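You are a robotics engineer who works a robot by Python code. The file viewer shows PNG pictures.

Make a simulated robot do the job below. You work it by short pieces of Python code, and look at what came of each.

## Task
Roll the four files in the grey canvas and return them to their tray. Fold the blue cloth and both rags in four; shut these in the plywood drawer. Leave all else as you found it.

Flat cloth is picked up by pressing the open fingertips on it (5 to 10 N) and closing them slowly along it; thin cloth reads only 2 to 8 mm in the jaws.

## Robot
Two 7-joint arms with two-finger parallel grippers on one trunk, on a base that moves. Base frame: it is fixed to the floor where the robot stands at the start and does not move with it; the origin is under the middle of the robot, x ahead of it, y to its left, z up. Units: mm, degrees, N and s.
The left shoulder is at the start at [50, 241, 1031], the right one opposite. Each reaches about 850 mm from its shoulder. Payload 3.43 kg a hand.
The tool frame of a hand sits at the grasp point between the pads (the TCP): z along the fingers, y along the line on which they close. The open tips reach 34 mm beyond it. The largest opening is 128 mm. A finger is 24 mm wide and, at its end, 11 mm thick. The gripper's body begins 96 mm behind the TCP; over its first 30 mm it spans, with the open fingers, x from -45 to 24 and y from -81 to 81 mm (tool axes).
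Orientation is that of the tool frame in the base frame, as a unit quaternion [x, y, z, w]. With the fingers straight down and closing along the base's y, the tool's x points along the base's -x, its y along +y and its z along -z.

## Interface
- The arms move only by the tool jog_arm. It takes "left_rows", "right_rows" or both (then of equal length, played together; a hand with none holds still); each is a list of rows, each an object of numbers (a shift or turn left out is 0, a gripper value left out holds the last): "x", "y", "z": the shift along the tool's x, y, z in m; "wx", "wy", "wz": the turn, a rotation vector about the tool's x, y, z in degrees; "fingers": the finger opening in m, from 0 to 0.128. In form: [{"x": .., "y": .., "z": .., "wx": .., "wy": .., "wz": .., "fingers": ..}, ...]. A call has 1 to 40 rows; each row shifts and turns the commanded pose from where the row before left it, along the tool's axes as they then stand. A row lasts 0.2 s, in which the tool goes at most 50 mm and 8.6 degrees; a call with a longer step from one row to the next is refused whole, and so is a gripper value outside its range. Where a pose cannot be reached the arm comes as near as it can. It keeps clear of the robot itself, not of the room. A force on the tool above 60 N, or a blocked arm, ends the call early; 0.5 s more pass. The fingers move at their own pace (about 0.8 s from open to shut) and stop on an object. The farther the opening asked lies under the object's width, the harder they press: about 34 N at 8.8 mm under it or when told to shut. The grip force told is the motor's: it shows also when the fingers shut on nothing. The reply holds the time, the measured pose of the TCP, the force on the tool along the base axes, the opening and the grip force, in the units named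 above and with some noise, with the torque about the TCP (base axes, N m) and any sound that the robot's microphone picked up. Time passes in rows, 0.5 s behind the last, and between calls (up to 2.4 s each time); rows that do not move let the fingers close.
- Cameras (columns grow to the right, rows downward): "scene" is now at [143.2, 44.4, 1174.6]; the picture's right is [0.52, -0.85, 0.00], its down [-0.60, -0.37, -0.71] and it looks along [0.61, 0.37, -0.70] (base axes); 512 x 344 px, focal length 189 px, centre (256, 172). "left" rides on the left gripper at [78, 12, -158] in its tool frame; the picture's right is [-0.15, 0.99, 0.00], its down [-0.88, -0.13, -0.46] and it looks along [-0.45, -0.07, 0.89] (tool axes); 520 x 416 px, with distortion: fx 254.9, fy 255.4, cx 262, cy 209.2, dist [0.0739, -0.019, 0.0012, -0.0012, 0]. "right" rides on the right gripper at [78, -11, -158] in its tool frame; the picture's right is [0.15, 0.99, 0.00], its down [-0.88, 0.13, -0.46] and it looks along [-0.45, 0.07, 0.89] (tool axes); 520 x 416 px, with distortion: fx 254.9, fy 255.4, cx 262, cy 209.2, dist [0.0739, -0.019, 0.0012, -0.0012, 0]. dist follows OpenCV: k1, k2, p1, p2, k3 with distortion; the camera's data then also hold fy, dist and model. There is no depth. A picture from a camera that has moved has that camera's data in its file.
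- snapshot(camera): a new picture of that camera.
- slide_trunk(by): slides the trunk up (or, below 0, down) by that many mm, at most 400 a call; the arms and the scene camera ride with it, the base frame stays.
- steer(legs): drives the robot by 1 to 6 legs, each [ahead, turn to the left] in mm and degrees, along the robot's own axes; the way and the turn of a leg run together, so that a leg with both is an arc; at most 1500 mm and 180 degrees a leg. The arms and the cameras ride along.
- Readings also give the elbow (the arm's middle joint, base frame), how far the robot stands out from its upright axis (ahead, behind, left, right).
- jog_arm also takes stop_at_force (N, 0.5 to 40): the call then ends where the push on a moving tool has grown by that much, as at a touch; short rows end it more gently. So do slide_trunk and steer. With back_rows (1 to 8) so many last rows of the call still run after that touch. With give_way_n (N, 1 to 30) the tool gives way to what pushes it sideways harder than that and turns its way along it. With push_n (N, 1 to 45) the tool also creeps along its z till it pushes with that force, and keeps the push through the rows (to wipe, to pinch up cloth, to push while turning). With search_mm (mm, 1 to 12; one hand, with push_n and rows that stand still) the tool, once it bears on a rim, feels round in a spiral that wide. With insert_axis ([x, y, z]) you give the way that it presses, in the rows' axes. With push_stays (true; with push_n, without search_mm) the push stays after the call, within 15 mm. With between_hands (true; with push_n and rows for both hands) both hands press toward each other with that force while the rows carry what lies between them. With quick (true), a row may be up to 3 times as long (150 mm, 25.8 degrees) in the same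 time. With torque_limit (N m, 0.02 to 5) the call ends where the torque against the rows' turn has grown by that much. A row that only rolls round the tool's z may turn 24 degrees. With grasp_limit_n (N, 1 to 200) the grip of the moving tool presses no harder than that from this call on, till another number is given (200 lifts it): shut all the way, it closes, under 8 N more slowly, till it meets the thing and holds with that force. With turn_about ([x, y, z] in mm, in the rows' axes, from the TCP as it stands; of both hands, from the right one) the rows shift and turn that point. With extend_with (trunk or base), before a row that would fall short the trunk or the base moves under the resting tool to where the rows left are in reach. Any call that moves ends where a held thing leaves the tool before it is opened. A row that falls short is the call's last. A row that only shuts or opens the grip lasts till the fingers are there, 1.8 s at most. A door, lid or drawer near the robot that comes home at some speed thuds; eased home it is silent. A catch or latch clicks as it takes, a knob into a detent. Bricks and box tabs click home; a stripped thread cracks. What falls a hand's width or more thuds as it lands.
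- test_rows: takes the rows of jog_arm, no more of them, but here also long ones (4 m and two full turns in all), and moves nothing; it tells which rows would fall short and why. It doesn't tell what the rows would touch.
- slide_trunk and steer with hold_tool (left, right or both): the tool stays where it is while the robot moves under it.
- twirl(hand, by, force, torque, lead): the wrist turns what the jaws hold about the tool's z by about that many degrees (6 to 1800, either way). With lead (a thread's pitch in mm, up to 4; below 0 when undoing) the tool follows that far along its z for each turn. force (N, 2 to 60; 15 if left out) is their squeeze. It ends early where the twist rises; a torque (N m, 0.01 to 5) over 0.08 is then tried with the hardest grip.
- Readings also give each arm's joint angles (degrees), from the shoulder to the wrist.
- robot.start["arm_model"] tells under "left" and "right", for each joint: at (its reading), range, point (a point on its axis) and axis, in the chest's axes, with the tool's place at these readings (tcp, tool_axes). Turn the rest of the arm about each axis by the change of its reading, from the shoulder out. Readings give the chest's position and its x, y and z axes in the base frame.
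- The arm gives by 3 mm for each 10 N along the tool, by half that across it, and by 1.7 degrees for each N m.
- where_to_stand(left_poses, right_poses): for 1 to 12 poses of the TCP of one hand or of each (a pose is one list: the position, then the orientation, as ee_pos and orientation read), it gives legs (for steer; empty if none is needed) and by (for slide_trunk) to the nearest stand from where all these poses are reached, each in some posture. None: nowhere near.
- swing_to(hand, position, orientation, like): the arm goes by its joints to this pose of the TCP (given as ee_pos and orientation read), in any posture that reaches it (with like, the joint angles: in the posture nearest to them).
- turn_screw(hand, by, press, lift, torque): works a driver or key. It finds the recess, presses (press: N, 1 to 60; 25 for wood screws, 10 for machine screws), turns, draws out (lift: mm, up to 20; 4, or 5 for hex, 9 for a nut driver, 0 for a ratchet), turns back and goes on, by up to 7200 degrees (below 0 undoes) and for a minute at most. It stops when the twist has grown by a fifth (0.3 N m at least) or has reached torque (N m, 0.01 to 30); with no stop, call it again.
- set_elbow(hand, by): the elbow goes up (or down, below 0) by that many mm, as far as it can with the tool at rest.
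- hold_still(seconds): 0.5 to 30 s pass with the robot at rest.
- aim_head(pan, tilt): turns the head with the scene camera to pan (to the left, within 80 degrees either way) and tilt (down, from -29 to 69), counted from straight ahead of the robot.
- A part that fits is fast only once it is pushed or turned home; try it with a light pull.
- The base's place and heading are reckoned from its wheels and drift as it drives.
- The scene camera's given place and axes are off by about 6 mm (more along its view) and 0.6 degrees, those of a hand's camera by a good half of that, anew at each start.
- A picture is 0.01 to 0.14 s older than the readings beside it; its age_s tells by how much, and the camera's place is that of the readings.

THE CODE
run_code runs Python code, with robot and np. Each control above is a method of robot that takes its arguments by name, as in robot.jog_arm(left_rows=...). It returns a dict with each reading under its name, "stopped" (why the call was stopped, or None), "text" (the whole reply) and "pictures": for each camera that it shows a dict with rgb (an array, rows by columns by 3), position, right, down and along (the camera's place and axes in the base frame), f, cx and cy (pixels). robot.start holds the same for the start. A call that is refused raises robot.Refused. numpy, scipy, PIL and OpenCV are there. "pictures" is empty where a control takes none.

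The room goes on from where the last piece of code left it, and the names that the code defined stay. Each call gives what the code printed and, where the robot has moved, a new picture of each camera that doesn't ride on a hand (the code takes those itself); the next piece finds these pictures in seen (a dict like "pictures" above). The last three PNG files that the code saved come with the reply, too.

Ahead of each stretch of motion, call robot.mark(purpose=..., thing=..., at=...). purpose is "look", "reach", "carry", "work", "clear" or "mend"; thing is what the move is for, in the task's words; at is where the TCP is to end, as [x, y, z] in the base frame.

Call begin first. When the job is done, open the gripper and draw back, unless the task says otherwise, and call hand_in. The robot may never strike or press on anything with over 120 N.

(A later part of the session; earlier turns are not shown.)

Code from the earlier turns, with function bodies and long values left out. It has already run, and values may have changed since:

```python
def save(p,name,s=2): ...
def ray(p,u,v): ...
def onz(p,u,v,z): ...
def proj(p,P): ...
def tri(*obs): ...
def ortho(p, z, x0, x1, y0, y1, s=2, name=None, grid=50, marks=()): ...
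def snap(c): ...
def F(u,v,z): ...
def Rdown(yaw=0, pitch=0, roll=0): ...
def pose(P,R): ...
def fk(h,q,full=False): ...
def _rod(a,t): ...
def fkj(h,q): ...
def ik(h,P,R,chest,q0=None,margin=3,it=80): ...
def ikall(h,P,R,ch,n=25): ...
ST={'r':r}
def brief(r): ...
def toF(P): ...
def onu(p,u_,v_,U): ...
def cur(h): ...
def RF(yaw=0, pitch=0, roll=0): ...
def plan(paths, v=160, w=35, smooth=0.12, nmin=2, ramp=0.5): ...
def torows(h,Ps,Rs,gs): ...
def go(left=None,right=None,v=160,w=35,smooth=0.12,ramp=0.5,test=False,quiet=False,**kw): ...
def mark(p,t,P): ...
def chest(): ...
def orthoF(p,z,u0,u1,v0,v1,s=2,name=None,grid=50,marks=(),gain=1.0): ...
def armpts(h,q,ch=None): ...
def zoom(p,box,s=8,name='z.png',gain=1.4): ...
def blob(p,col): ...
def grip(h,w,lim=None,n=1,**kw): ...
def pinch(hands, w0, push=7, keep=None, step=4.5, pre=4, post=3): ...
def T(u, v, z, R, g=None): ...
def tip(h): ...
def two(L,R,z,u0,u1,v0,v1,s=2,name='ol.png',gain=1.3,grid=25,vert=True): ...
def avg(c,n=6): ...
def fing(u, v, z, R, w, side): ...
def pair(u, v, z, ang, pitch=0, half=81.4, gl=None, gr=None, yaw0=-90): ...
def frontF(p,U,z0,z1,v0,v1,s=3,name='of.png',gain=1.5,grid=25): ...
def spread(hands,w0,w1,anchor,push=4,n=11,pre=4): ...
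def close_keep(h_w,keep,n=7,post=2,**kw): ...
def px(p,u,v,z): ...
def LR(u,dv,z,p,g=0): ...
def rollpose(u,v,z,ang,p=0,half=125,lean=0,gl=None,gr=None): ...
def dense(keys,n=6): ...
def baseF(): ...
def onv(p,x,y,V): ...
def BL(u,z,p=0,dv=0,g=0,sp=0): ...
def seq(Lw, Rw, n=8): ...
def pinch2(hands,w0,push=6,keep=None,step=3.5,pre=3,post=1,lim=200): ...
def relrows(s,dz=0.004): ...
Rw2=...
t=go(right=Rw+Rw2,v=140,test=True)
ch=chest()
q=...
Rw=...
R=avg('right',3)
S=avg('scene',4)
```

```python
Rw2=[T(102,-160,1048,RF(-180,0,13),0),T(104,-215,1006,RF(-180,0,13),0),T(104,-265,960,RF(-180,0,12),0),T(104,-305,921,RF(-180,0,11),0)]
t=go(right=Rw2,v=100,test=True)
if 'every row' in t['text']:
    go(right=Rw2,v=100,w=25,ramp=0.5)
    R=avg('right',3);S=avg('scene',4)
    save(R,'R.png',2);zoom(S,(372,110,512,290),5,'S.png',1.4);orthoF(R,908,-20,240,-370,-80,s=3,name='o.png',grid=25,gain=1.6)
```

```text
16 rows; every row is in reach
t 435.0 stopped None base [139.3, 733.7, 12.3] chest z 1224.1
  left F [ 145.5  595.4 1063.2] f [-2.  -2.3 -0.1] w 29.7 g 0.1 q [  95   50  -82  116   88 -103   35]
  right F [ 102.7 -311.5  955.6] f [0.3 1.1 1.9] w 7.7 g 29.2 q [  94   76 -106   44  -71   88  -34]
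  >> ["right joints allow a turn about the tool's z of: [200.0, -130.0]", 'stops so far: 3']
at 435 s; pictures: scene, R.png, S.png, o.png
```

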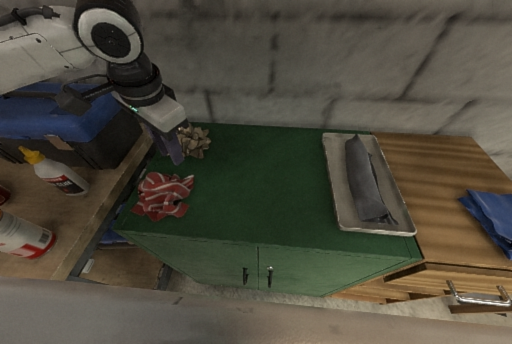

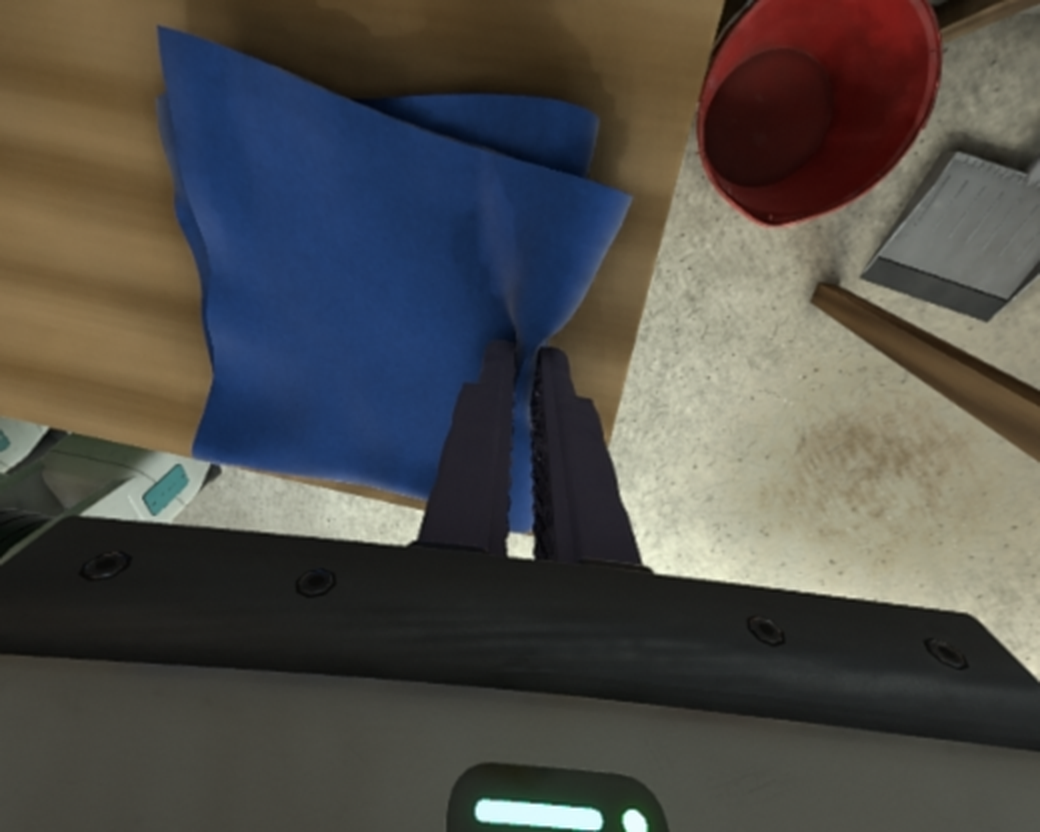

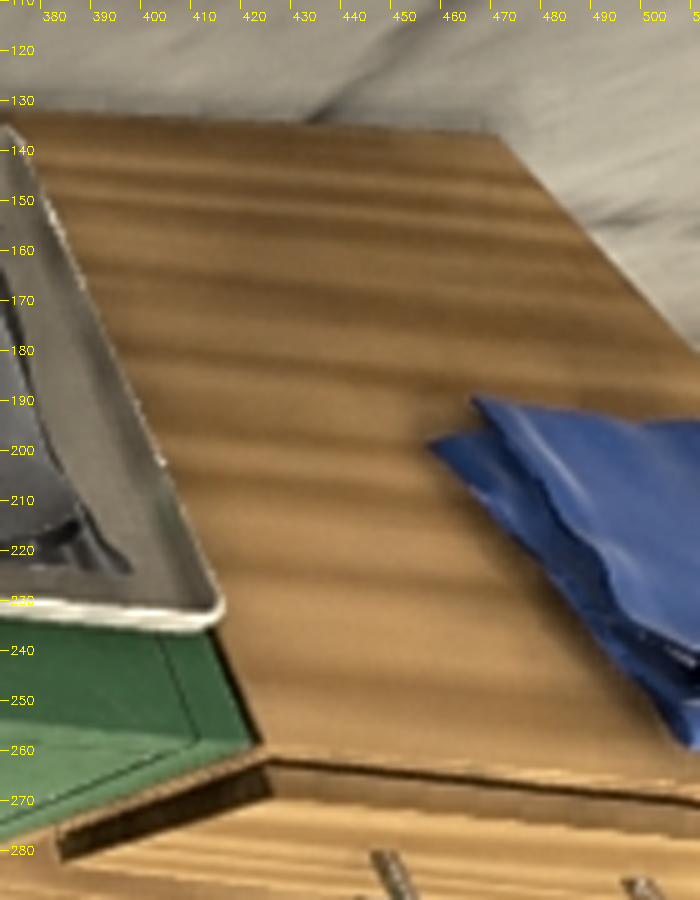

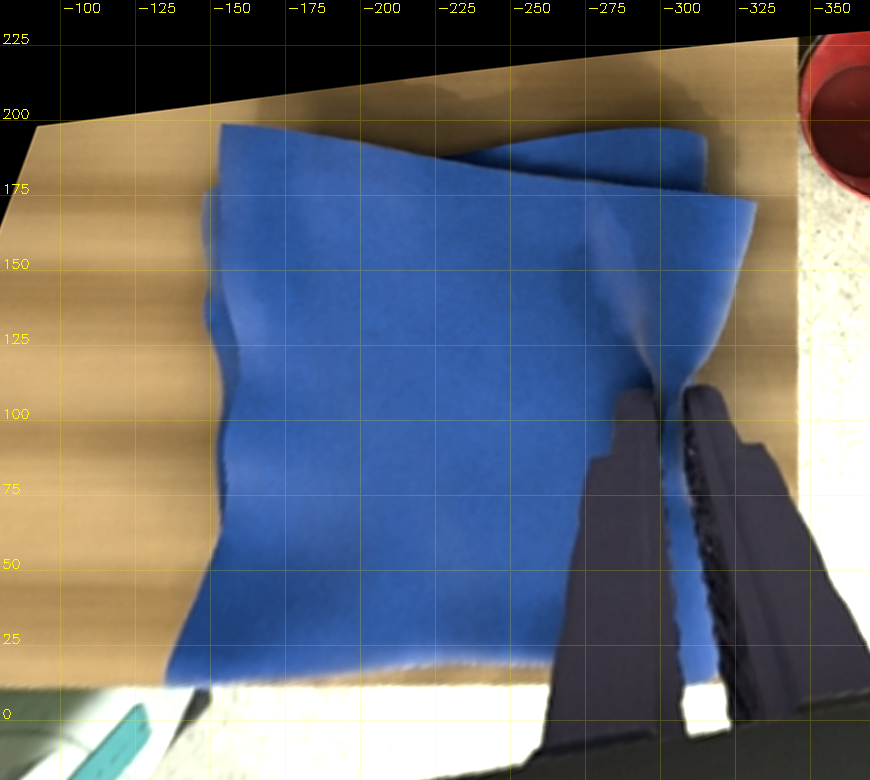

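```python
mark('clear','blue cloth',T(104,-305,960,RF(-180,0,11))[0])
r=robot.jog_arm(right_rows=relrows(1,0.005),grasp_limit_n=200);brief(r)
Rw=[T(104,-312,950,RF(-180,0,11),22),T(105,-250,995,RF(-165,0,2),26),T(110,-150,1005,RF(-140,0,-8),26)]
go(right=Rw,v=150,w=35)
R=avg('right',4);S=avg('scene',5)
save(R,'R.png',2);zoom(S,(412,150,512,280),7,'S.png',1.6);orthoF(R,910,-20,240,-370,-80,s=3,name='o.png',grid=25,gain=1.6)
```

```text
t 436.1 stopped None base [139.3, 733.7, 12.3] chest z 1224.1
  left F [ 145.5  595.4 1063.1] f [-2.  -2.3 -0.2] w 29.7 g 0.0 q [  95   50  -82  116   88 -103   35]
  right F [ 102.6 -317.7  951.9] f [-0.3  1.   0.8] w 21.7 g 0.2 q [  93   75 -106   40  -70   88  -36]
  >> ["right joints allow a turn about the tool's z of: [210.0, -130.0]", 'stops so far: 3']
t 438.7 stopped None base [139.3, 733.7, 12.3] chest z 1224.1
  left F [ 145.5  595.3 1063.2] f [-1.8 -2.4 -0.1] w 29.7 g 0.1 q [  95   50  -82  116   88 -103   35]
  right F [ 110.4 -145.1 1038.3] f [ 0.5 -0.2  1.1] w 25.5 g 0.1 q [105  84 -98 102 -95  99 -23]
  >> ["right joints allow a turn about the tool's z of: [190.0, -150.0]", 'stops so far: 3']
at 439 s; pictures: scene, R.png, S.png, o.png
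```

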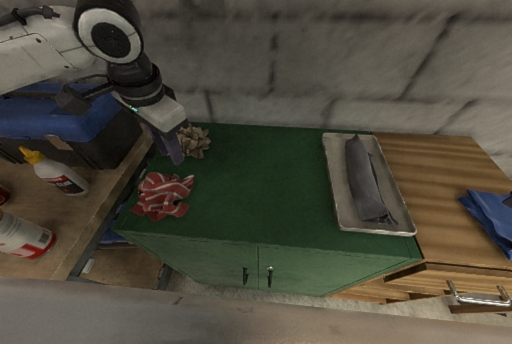

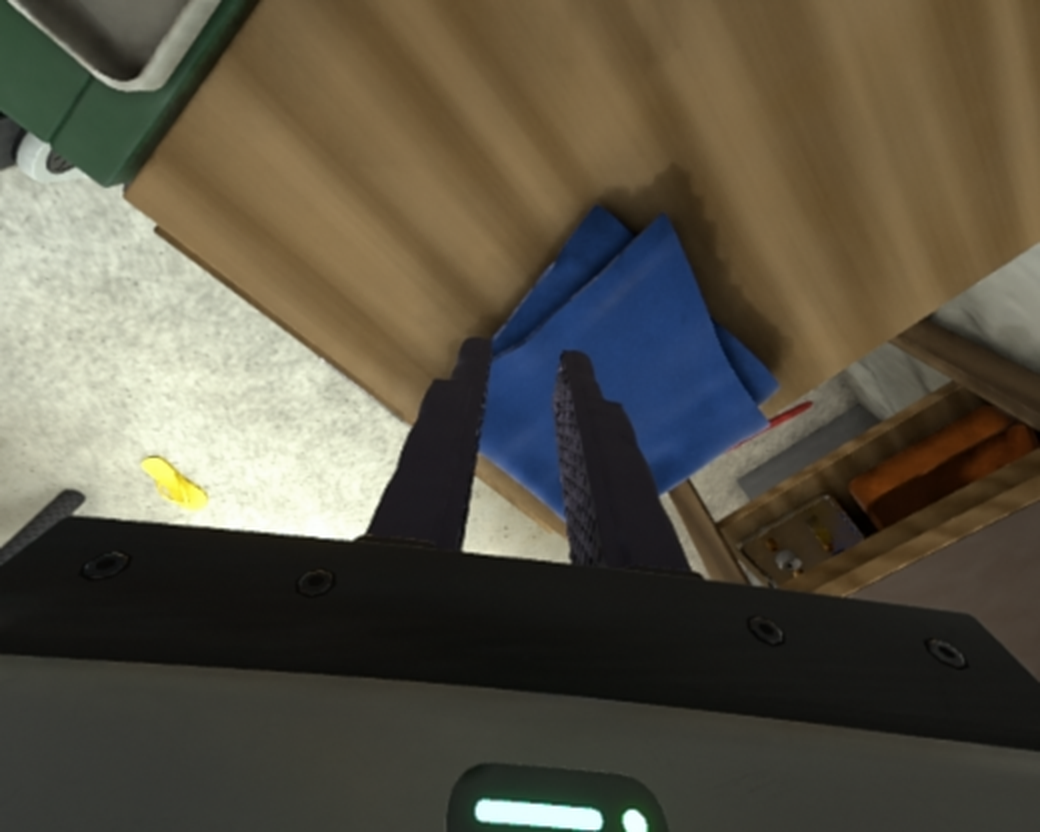

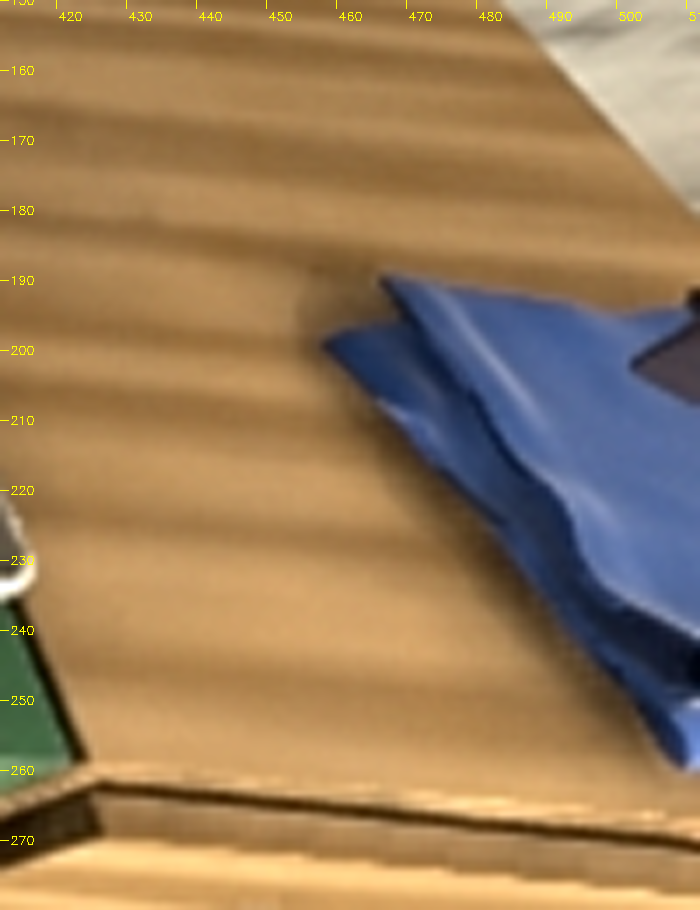

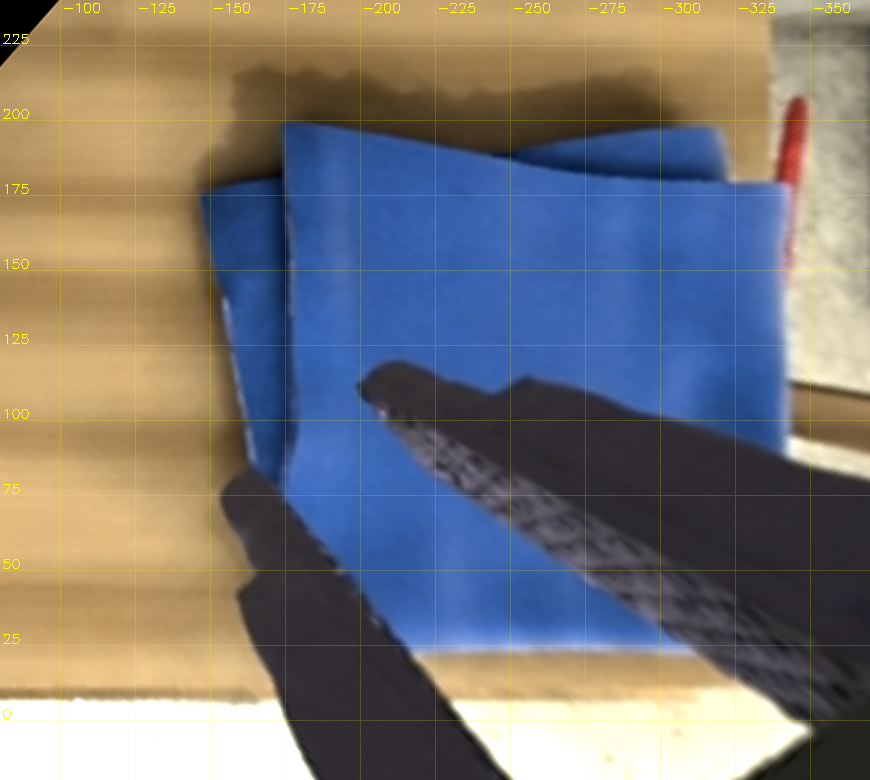

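```python
def T2(*obs):
    o=[(p,x,y) for p,x,y in obs]; P=tri(*o); return P
for nm,a,b in [('upper',(666/2,213/2),(466.3,189)),('lower',(598/2,205/2),(458,199))]:
    res=tri((R,*a),(S,*b)); print(nm,toF(res[0]) if isinstance(res,tuple) else toF(res), res[1] if isinstance(res,tuple) else '')
# scene camera bias: compare with the plywood's front-left top corner
print('corner by hand cam',px(R,126,192,900.5),'by scene',toF(onz(S,424.5,261.5,900.5)))
zoom(R,(230,80,410,260),5,'R.png',2.0)
```

```text
upper [ 196.1 -168.3  929.9] [1.3, 1.3]
lower [ 173.9 -148.2  912.6] [2.1, 2.1]
corner by hand cam [  9.4   5.8 900.5] by scene [  4.4   1.5 900.5]
at 439 s; pictures: R.png
```

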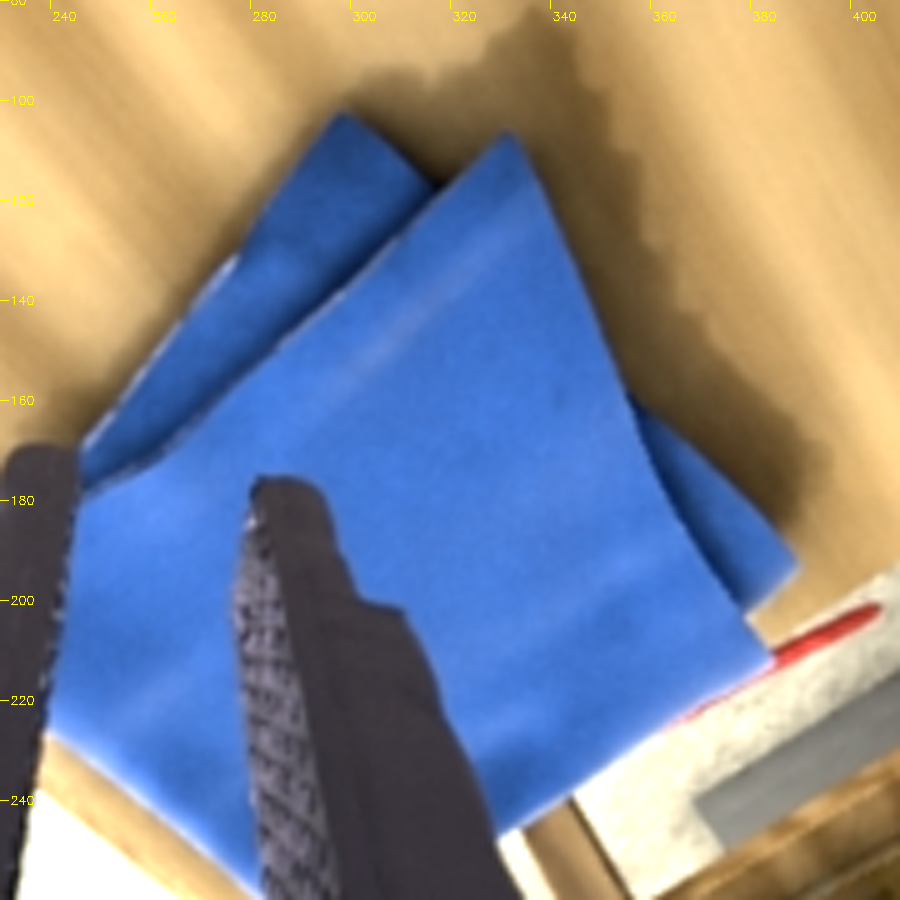

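```python
L=avg('left',8);S=avg('scene',8)
LR1=L
orthoF(L,903,20,220,560,760,s=5,name='o.png',grid=20,gain=1.3)
orthoF(S,903,20,460,540,760,s=2.5,name='o2.png',grid=20,gain=1.6)
zoom(L,(160,0,360,190),5,'L.png',1.3)
```

```text
at 439 s; pictures: o.png, o2.png, L.png
```

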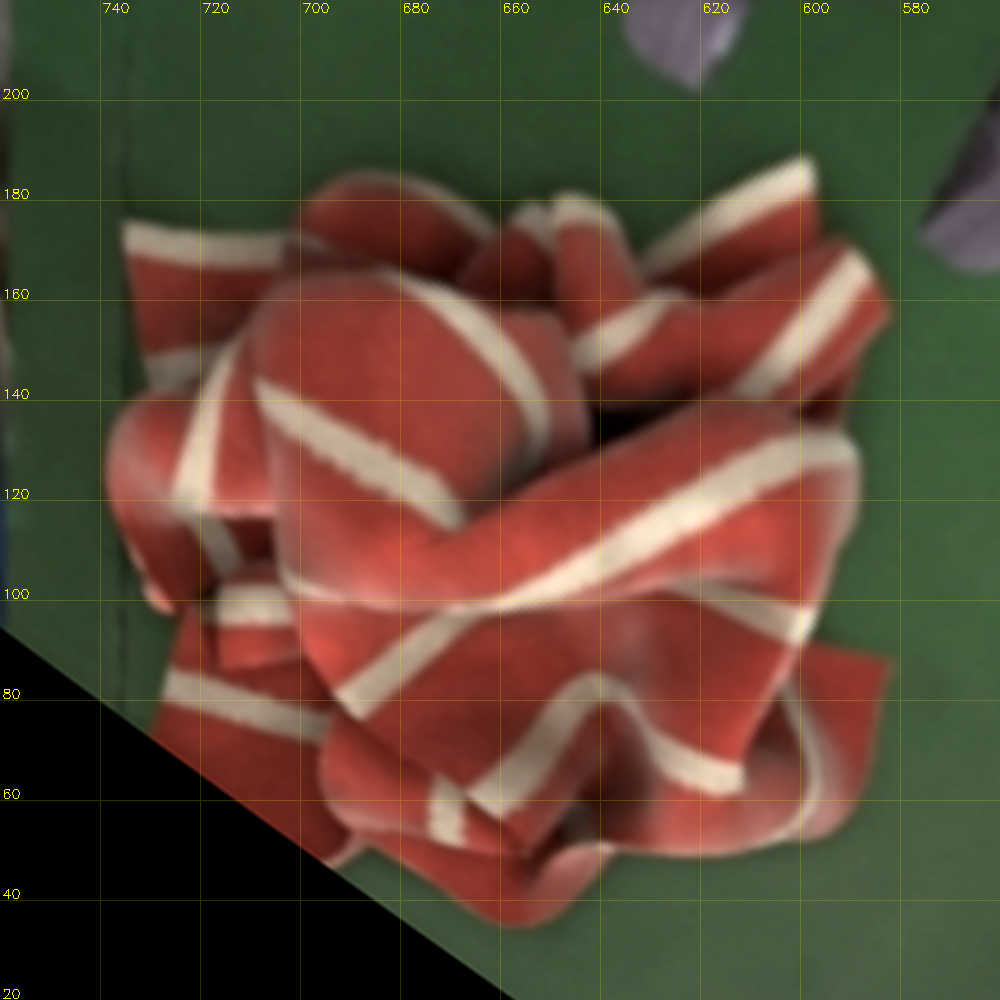

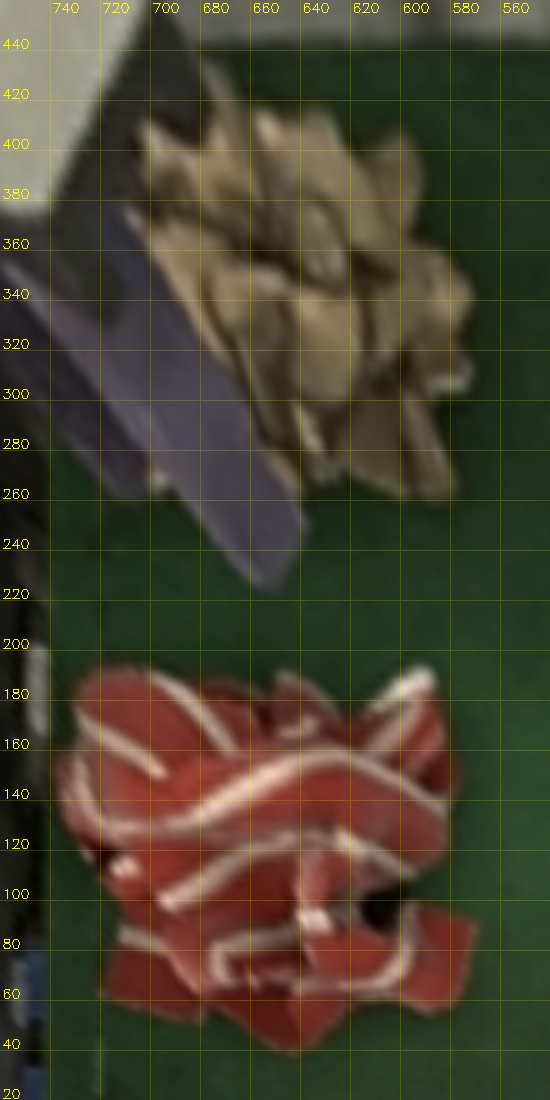

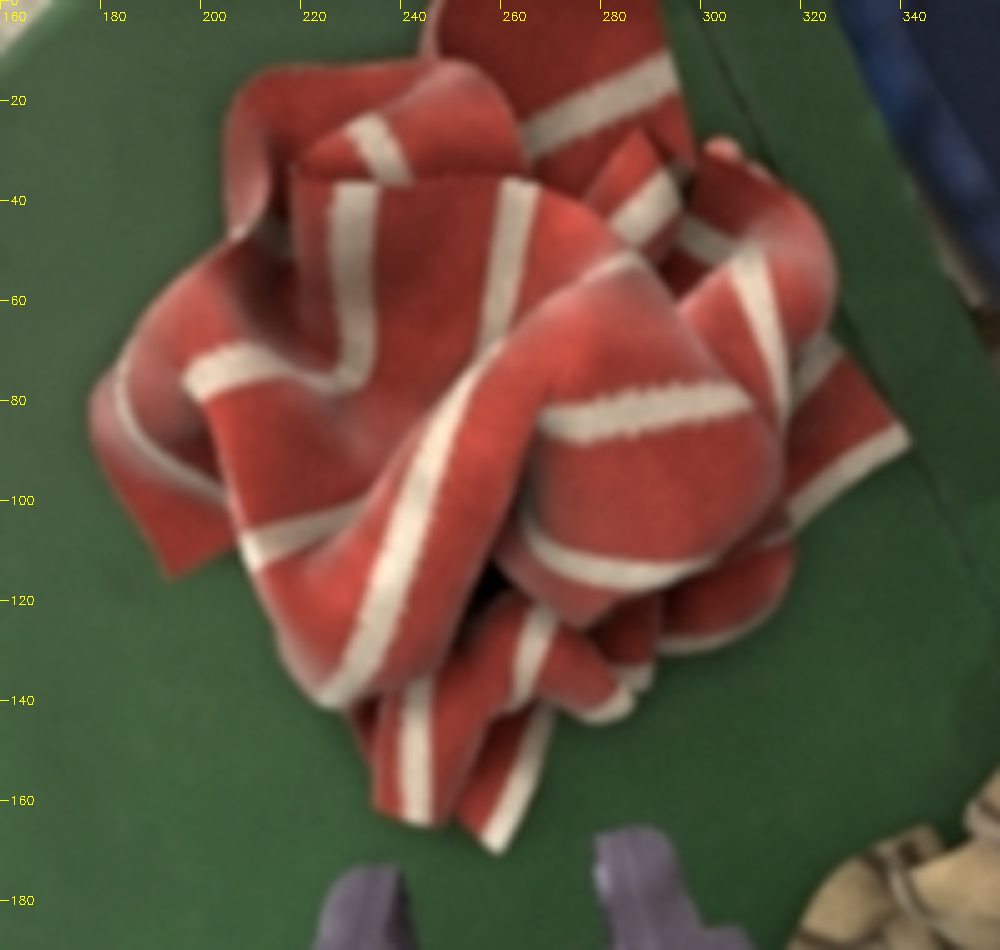

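```python
save(S,'S.png',2)
for z in (915,930): print(z,'can foot',toF(onz(S,42,243,z)),'glue foot',toF(onz(S,78,187,z)),'bench edge',toF(onz(S,66,280,z)),toF(onz(S,160,124,z)),'box',toF(onz(S,118,167,z)),toF(onz(S,141,128,z)))
for ro in (10,13,16,20):
    Rw=[T(70,200,1020,RF(-100,5,5),30),T(75,590,935,RF(-90,0,ro),30),T(75,600,906,RF(-90,0,ro),30)]
    Lw=[T(80,720,1070,RF(-70,5,4),30),T(70,745,1075,RF(-90,5,4),30),T(70,745,1075,RF(-90,5,4),30)]
    print(ro,seq(Lw,Rw,8))
```

```text
915 can foot [-40.3 872.  915. ] glue foot [112.6 893.  915. ] bench edge [-105.2  763.8  915. ] [405.  777.5 915. ] box [192.4 820.7 915. ] [376.2 837.2 915. ]
930 can foot [-43.4 854.9 930. ] glue foot [104.2 875.3 930. ] bench edge [-106.2  750.4  930. ] [386.7 763.7 930. ] box [181.4 805.4 930. ] [358.9 821.3 930. ]
10 right hand would fall short: row 16, 17, 18, 19, 20, 21, 22, 23, 24 (row 16: the arm would meet the robot's body; short by 8.0 mm and 0.0 degrees; no clear posture reaches the last pose from here; it does with the tool turned by [13.0, -8.0, -2.0] degrees about the base axes; with extend_with the robot looks for a place from which the rows are in reach)
13 right hand would fall short: row 23, 24 (row 23: the arm would meet the robot's body; short by 4.0 mm and 0.0 degrees; no clear posture reaches the last pose from here; it does with the tool turned by [15.0, 3.0, 0.0] degrees about the base axes; with extend_with the robot looks for a place from which the rows are in reach)
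16 every row is in reach
20 every row is in reach
at 439 s; pictures: scene, S.png
```

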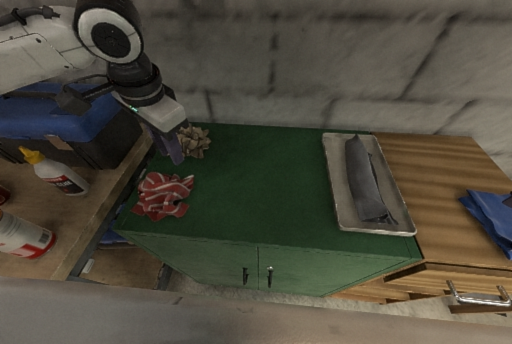

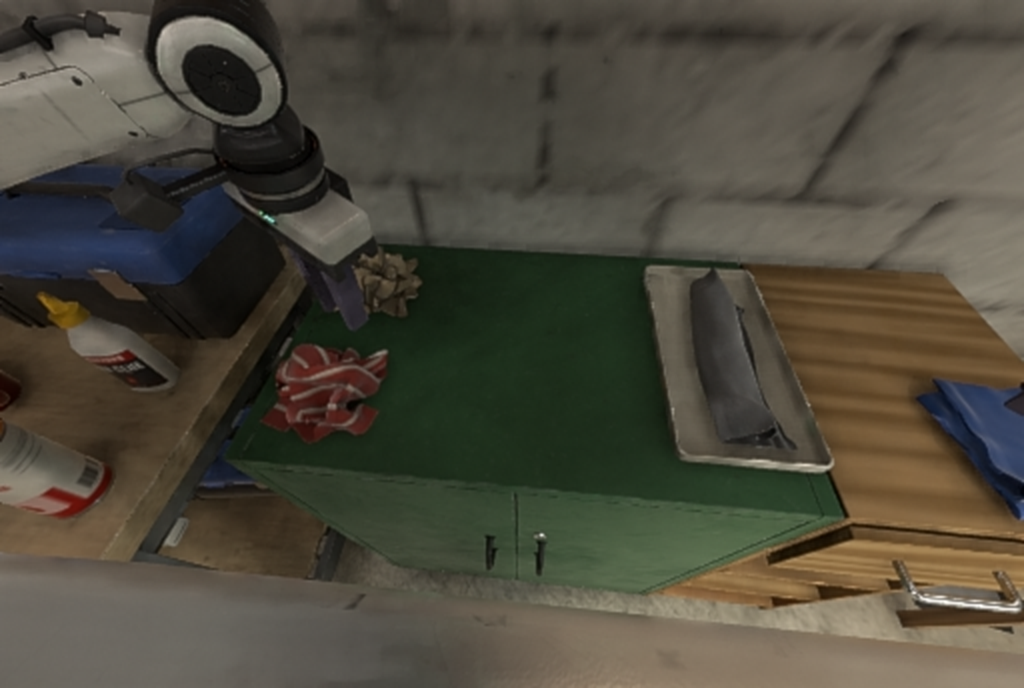

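```python
Rw=[T(90,100,1015,RF(-112,3,0),30),T(74,420,985,RF(-92,0,12),30),T(76,584,936,RF(-90,0,16),30)]
Lw=[T(85,690,1060,RF(-62,6,6),30),T(66,730,1070,RF(-90,5,4),30),T(64,732,1070,RF(-90,5,4),30)]
t=go(left=Lw,right=Rw,v=220,w=35,test=True)
if 'every row' in t['text']:
    mark('reach','red rag',T(76,600,906,RF(-90,0,16))[0])
    go(left=Lw,right=Rw,v=220,w=35,ramp=0.6)
    print('elbow',toF(ST['r']['left_elbow']))
    L=avg('left',4);R=avg('right',4)
    save(L,'L.png',2);save(R,'R.png',2);orthoF(R,904,20,160,540,680,s=6,name='o.png',grid=10,gain=1.4)
```

```text
20 rows; every row is in reach
t 443.2 stopped None base [139.3, 733.7, 12.3] chest z 1224.9
  left F [  61.1  730.1 1103.4] f [-0.5 -0.2  2.1] w 29.7 g 0.0 q [  97   81  -74  126   98 -108  -45]
  right F [ 75.1 575.1 972.1] f [-0.7 -0.4  0.1] w 29.7 g 0.1 q [ 90 -13 -95  79 -89  69   2]
  >> ["left joints allow a turn about the tool's z of: [120.0, -210.0]", "right joints allow a turn about the tool's z of: [170.0, -170.0]", 'stops so far: 3']
  ! right off by [-1.   0.3  3.4]
elbow [-168.6  906.1 1239. ]
at 443 s; pictures: scene, L.png, R.png, o.png
```

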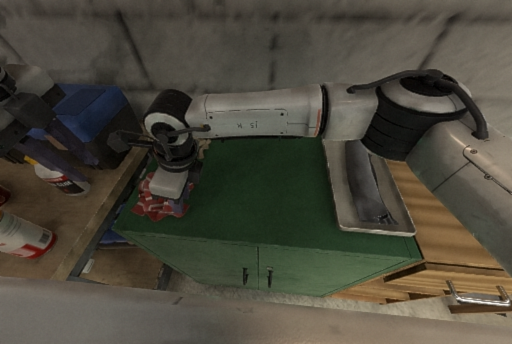

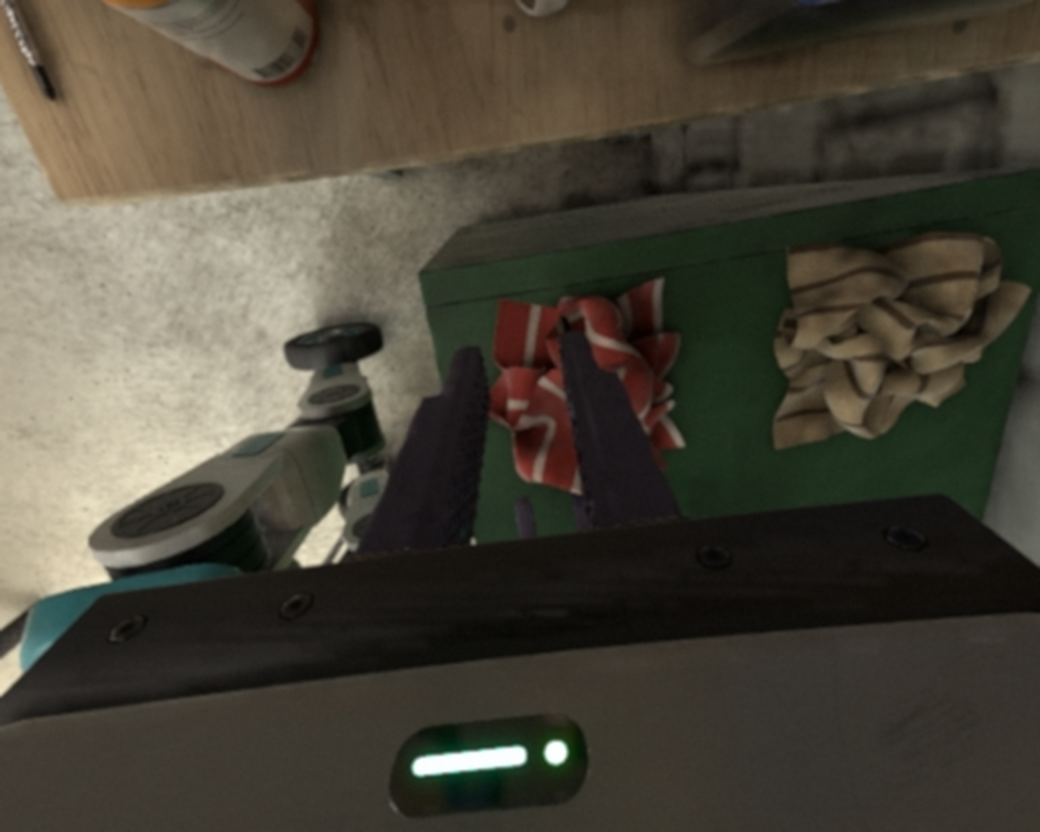

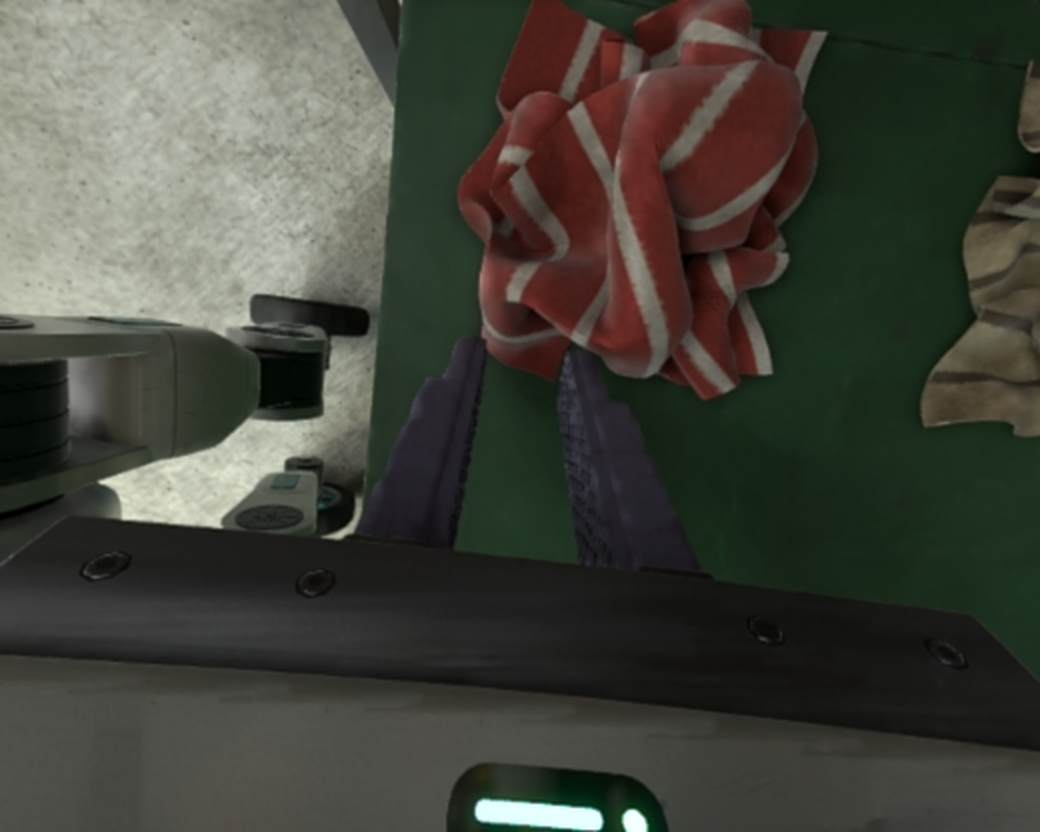

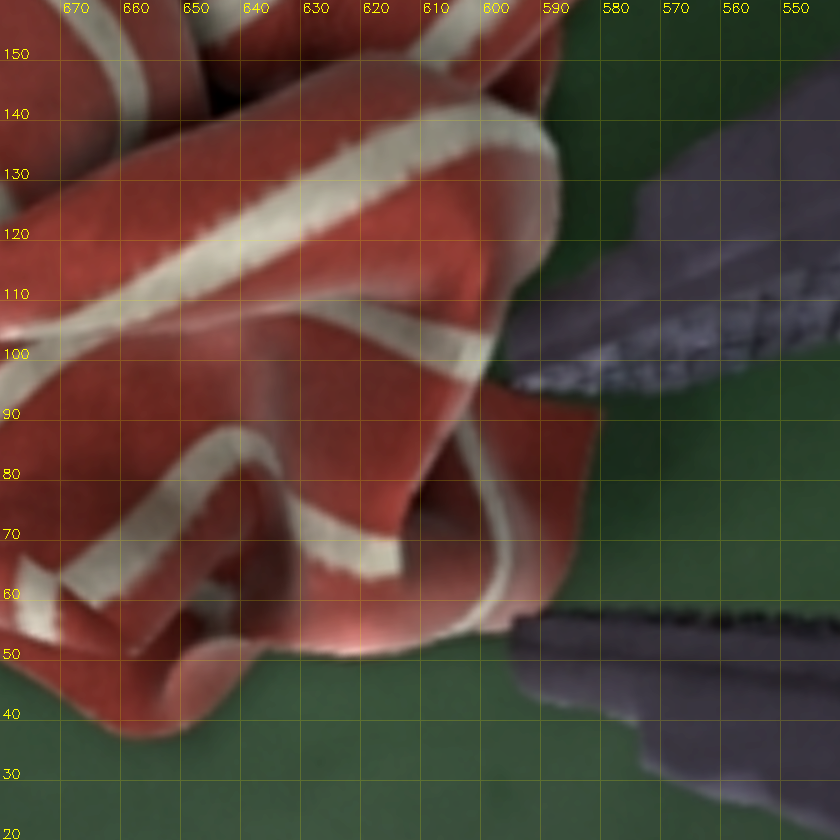

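```python
Rr=RF(-90,-2,16)
go(right=[T(82,590,918,Rr,30),T(82,597,907.5,Rr,30)],v=50,ramp=0.3,quiet=True)
R=avg('right',2);zoom(R,(190,110,330,230),6,'R0.png',1.6)
mark('work','red rag',T(70,597,905,Rr)[0])
pinch2(['right'],30,push=6,keep={'right':-1})
print(tip('right'))
R=avg('right',3);zoom(R,(190,110,330,230),6,'R.png',1.6)
```

```text
t 452.4 stopped None base [139.3, 733.8, 12.3] chest z 1224.9
  left F [  61.   729.9 1103.4] f [-0.9  0.8  2.1] w 29.7 g 0.0 q [  97   81  -74  126   98 -108  -45]
  right F [ 68.7 589.8 937.6] f [-0.7 -1.   5.3] w 0.0 g 15.7 q [ 86 -16 -97  75 -91  66   1]
  >> ["right joints allow a turn about the tool's z of: [170.0, -170.0]", 'stops so far: 3']
[ 67.9 599.4 905. ]
at 452 s; pictures: scene, R0.png, R.png
```

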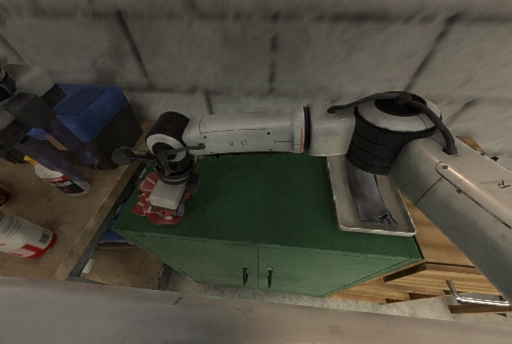

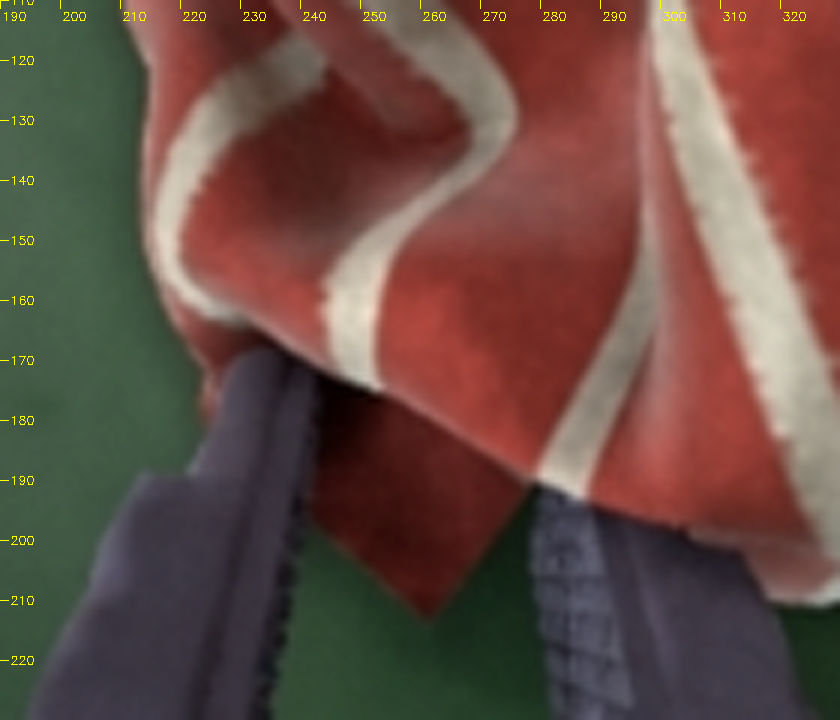

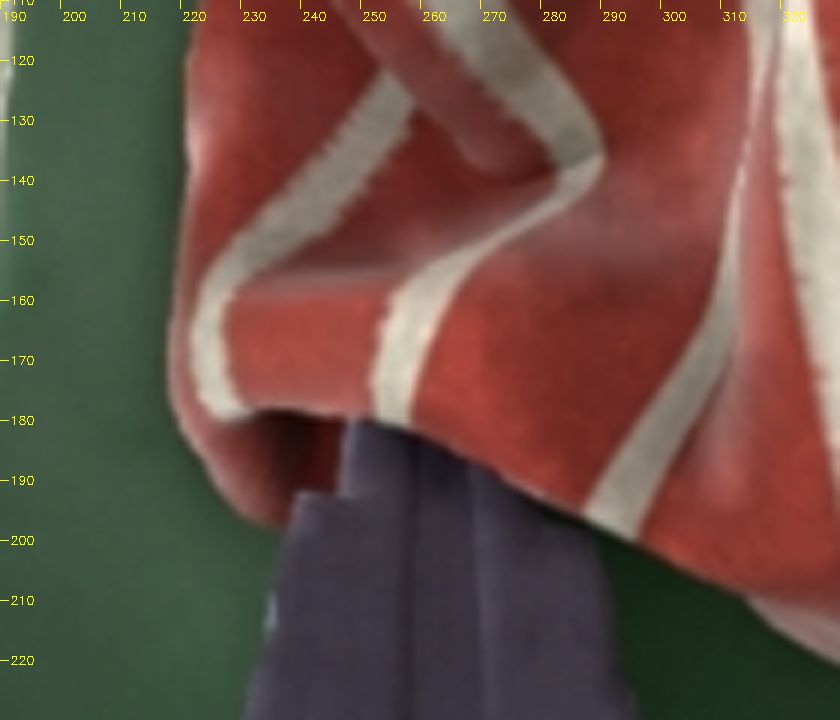

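```python
L=avg('left',3);S=avg('scene',4)
zoom(S,(120,160,220,240),8,'S0.png',1.6)
mark('mend','red rag',T(76,578,928,Rr)[0])
go(right=[T(72,594,914,Rr,14),T(76,576,930,Rr,34)],v=50,ramp=0.3)
R=avg('right',4);zoom(R,(190,100,340,230),6,'R.png',1.8);orthoF(R,904,20,160,540,680,s=6,name='o.png',grid=10,gain=1.5)
```

```text
t 454.0 stopped None base [139.3, 733.7, 12.3] chest z 1224.9
  left F [  61.1  730.1 1103.3] f [-1.   0.8  2.1] w 29.7 g 0.0 q [  97   81  -74  126   98 -108  -45]
  right F [ 78.  566.2 960.2] f [0.5 0.8 0.2] w 33.9 g 0.1 q [ 88 -11 -95  79 -88  69   0]
  >> ["right joints allow a turn about the tool's z of: [170.0, -170.0]", 'stops so far: 3']
at 454 s; pictures: scene, S0.png, R.png, o.png
```

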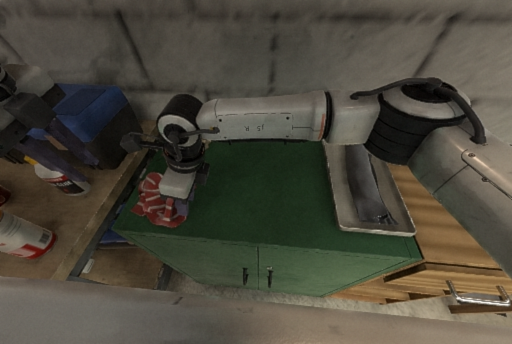

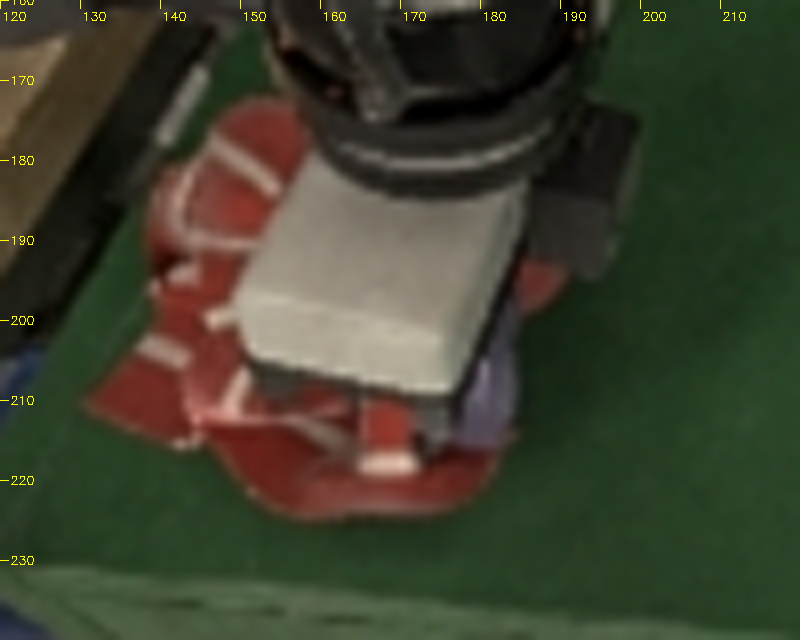

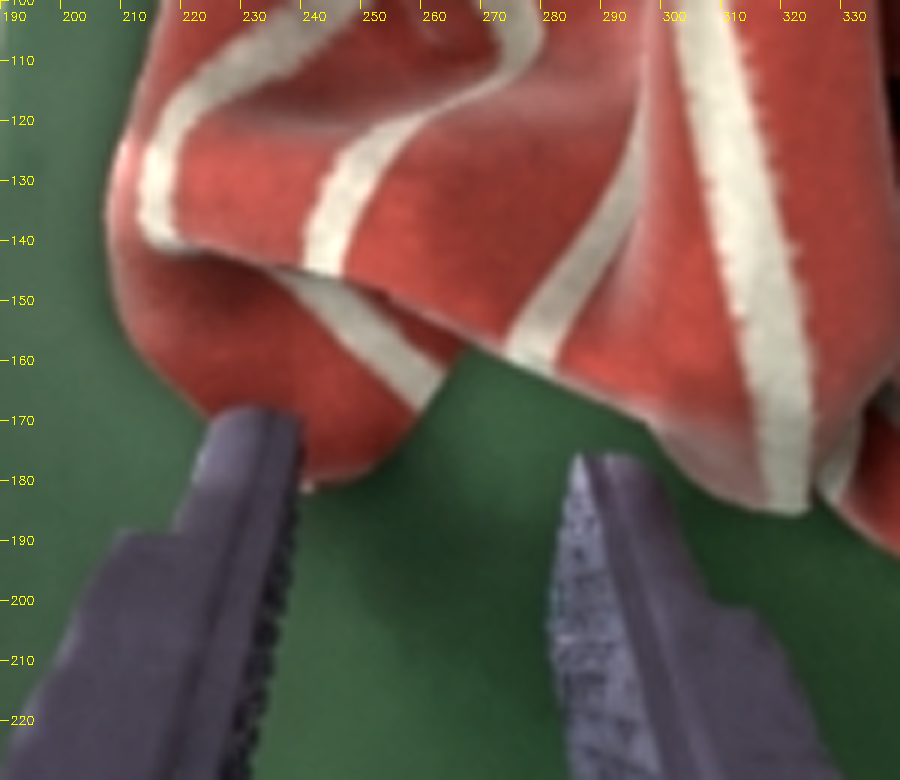

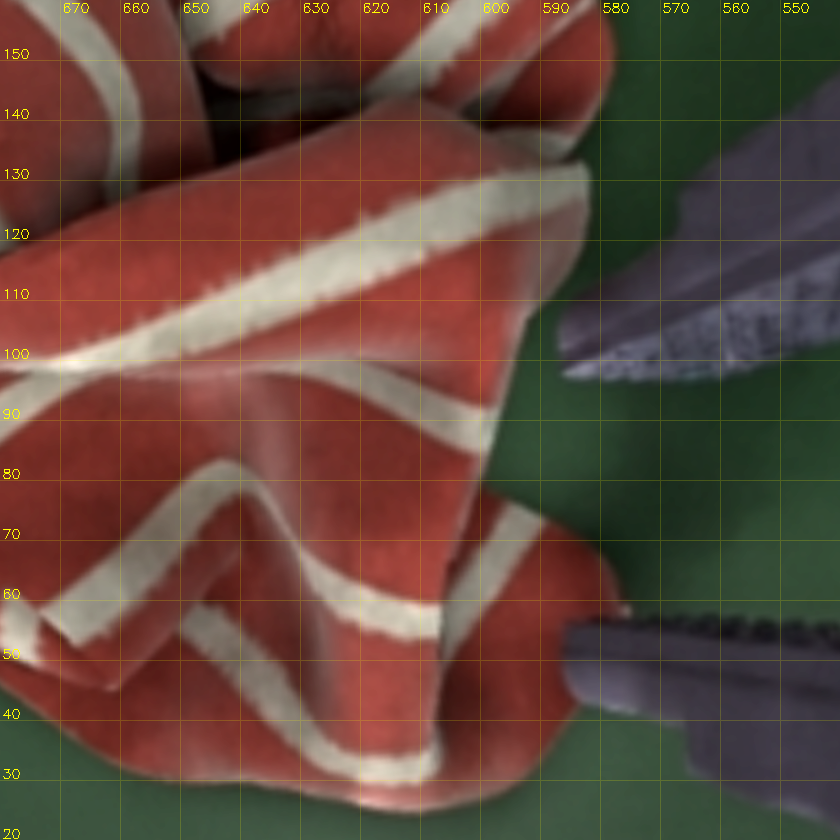

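```python
Rr=RF(-90,0,16)
Rw=[T(60,586,922,Rr,24),T(56,598,908,Rr,24)]
t=go(right=Rw,v=50,ramp=0.3,test=True)
if 'every row' in t['text']:
    go(right=Rw,v=50,ramp=0.3,quiet=True)
    R=avg('right',2);zoom(R,(190,110,330,230),6,'R0.png',1.6)
    S=avg('scene',4);zoom(S,(120,160,220,240),8,'S0.png',1.6)
    print(tip('right'),ST['r']['right_gripper_width'],ST['r']['right_wrist_force'])
```

```text
6 rows; every row is in reach
[ 56.  597.7 906.9] 24.1 [-0.5, 1.1, 1.1]
at 456 s; pictures: scene, R0.png, S0.png
```

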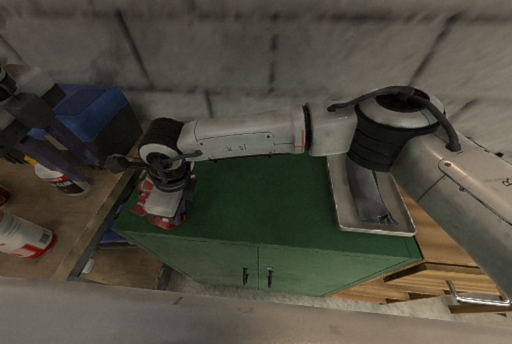

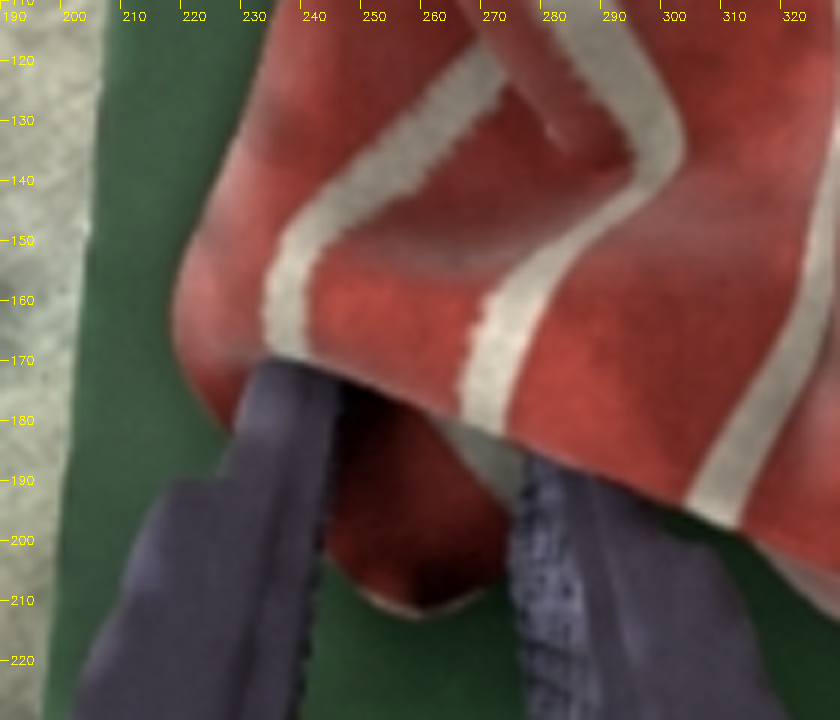

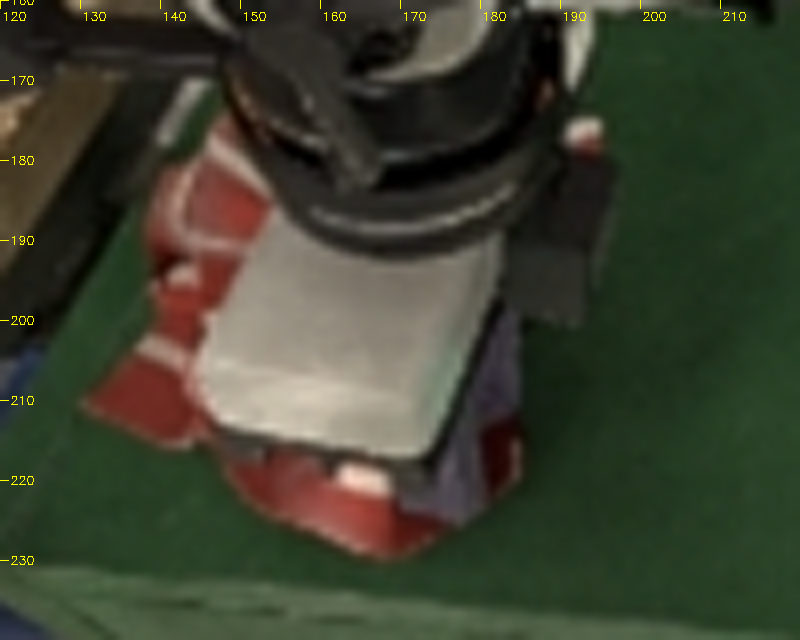

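```python
pinch2(['right'],24,push=7,step=4)
print(tip('right'))
R=avg('right',3);zoom(R,(190,110,330,230),6,'R.png',1.6)
S=avg('scene',4);zoom(S,(120,160,220,240),8,'S0.png',1.6)
```

```text
t 464.4 stopped None base [139.3, 733.8, 12.3] chest z 1224.8
  left F [  60.8  729.8 1103.4] f [-0.5  1.   1.7] w 29.7 g 0.0 q [  97   81  -74  126   98 -108  -45]
  right F [ 56.5 591.2 937.6] f [-2.5  1.8  6.2] w 0.0 g 26.5 q [ 87 -16 -98  78 -93  66   5]
  >> ["right joints allow a turn about the tool's z of: [170.0, -170.0]", 'stops so far: 3']
[ 56.5 600.6 904.9]
at 464 s; pictures: scene, R.png, S0.png
```

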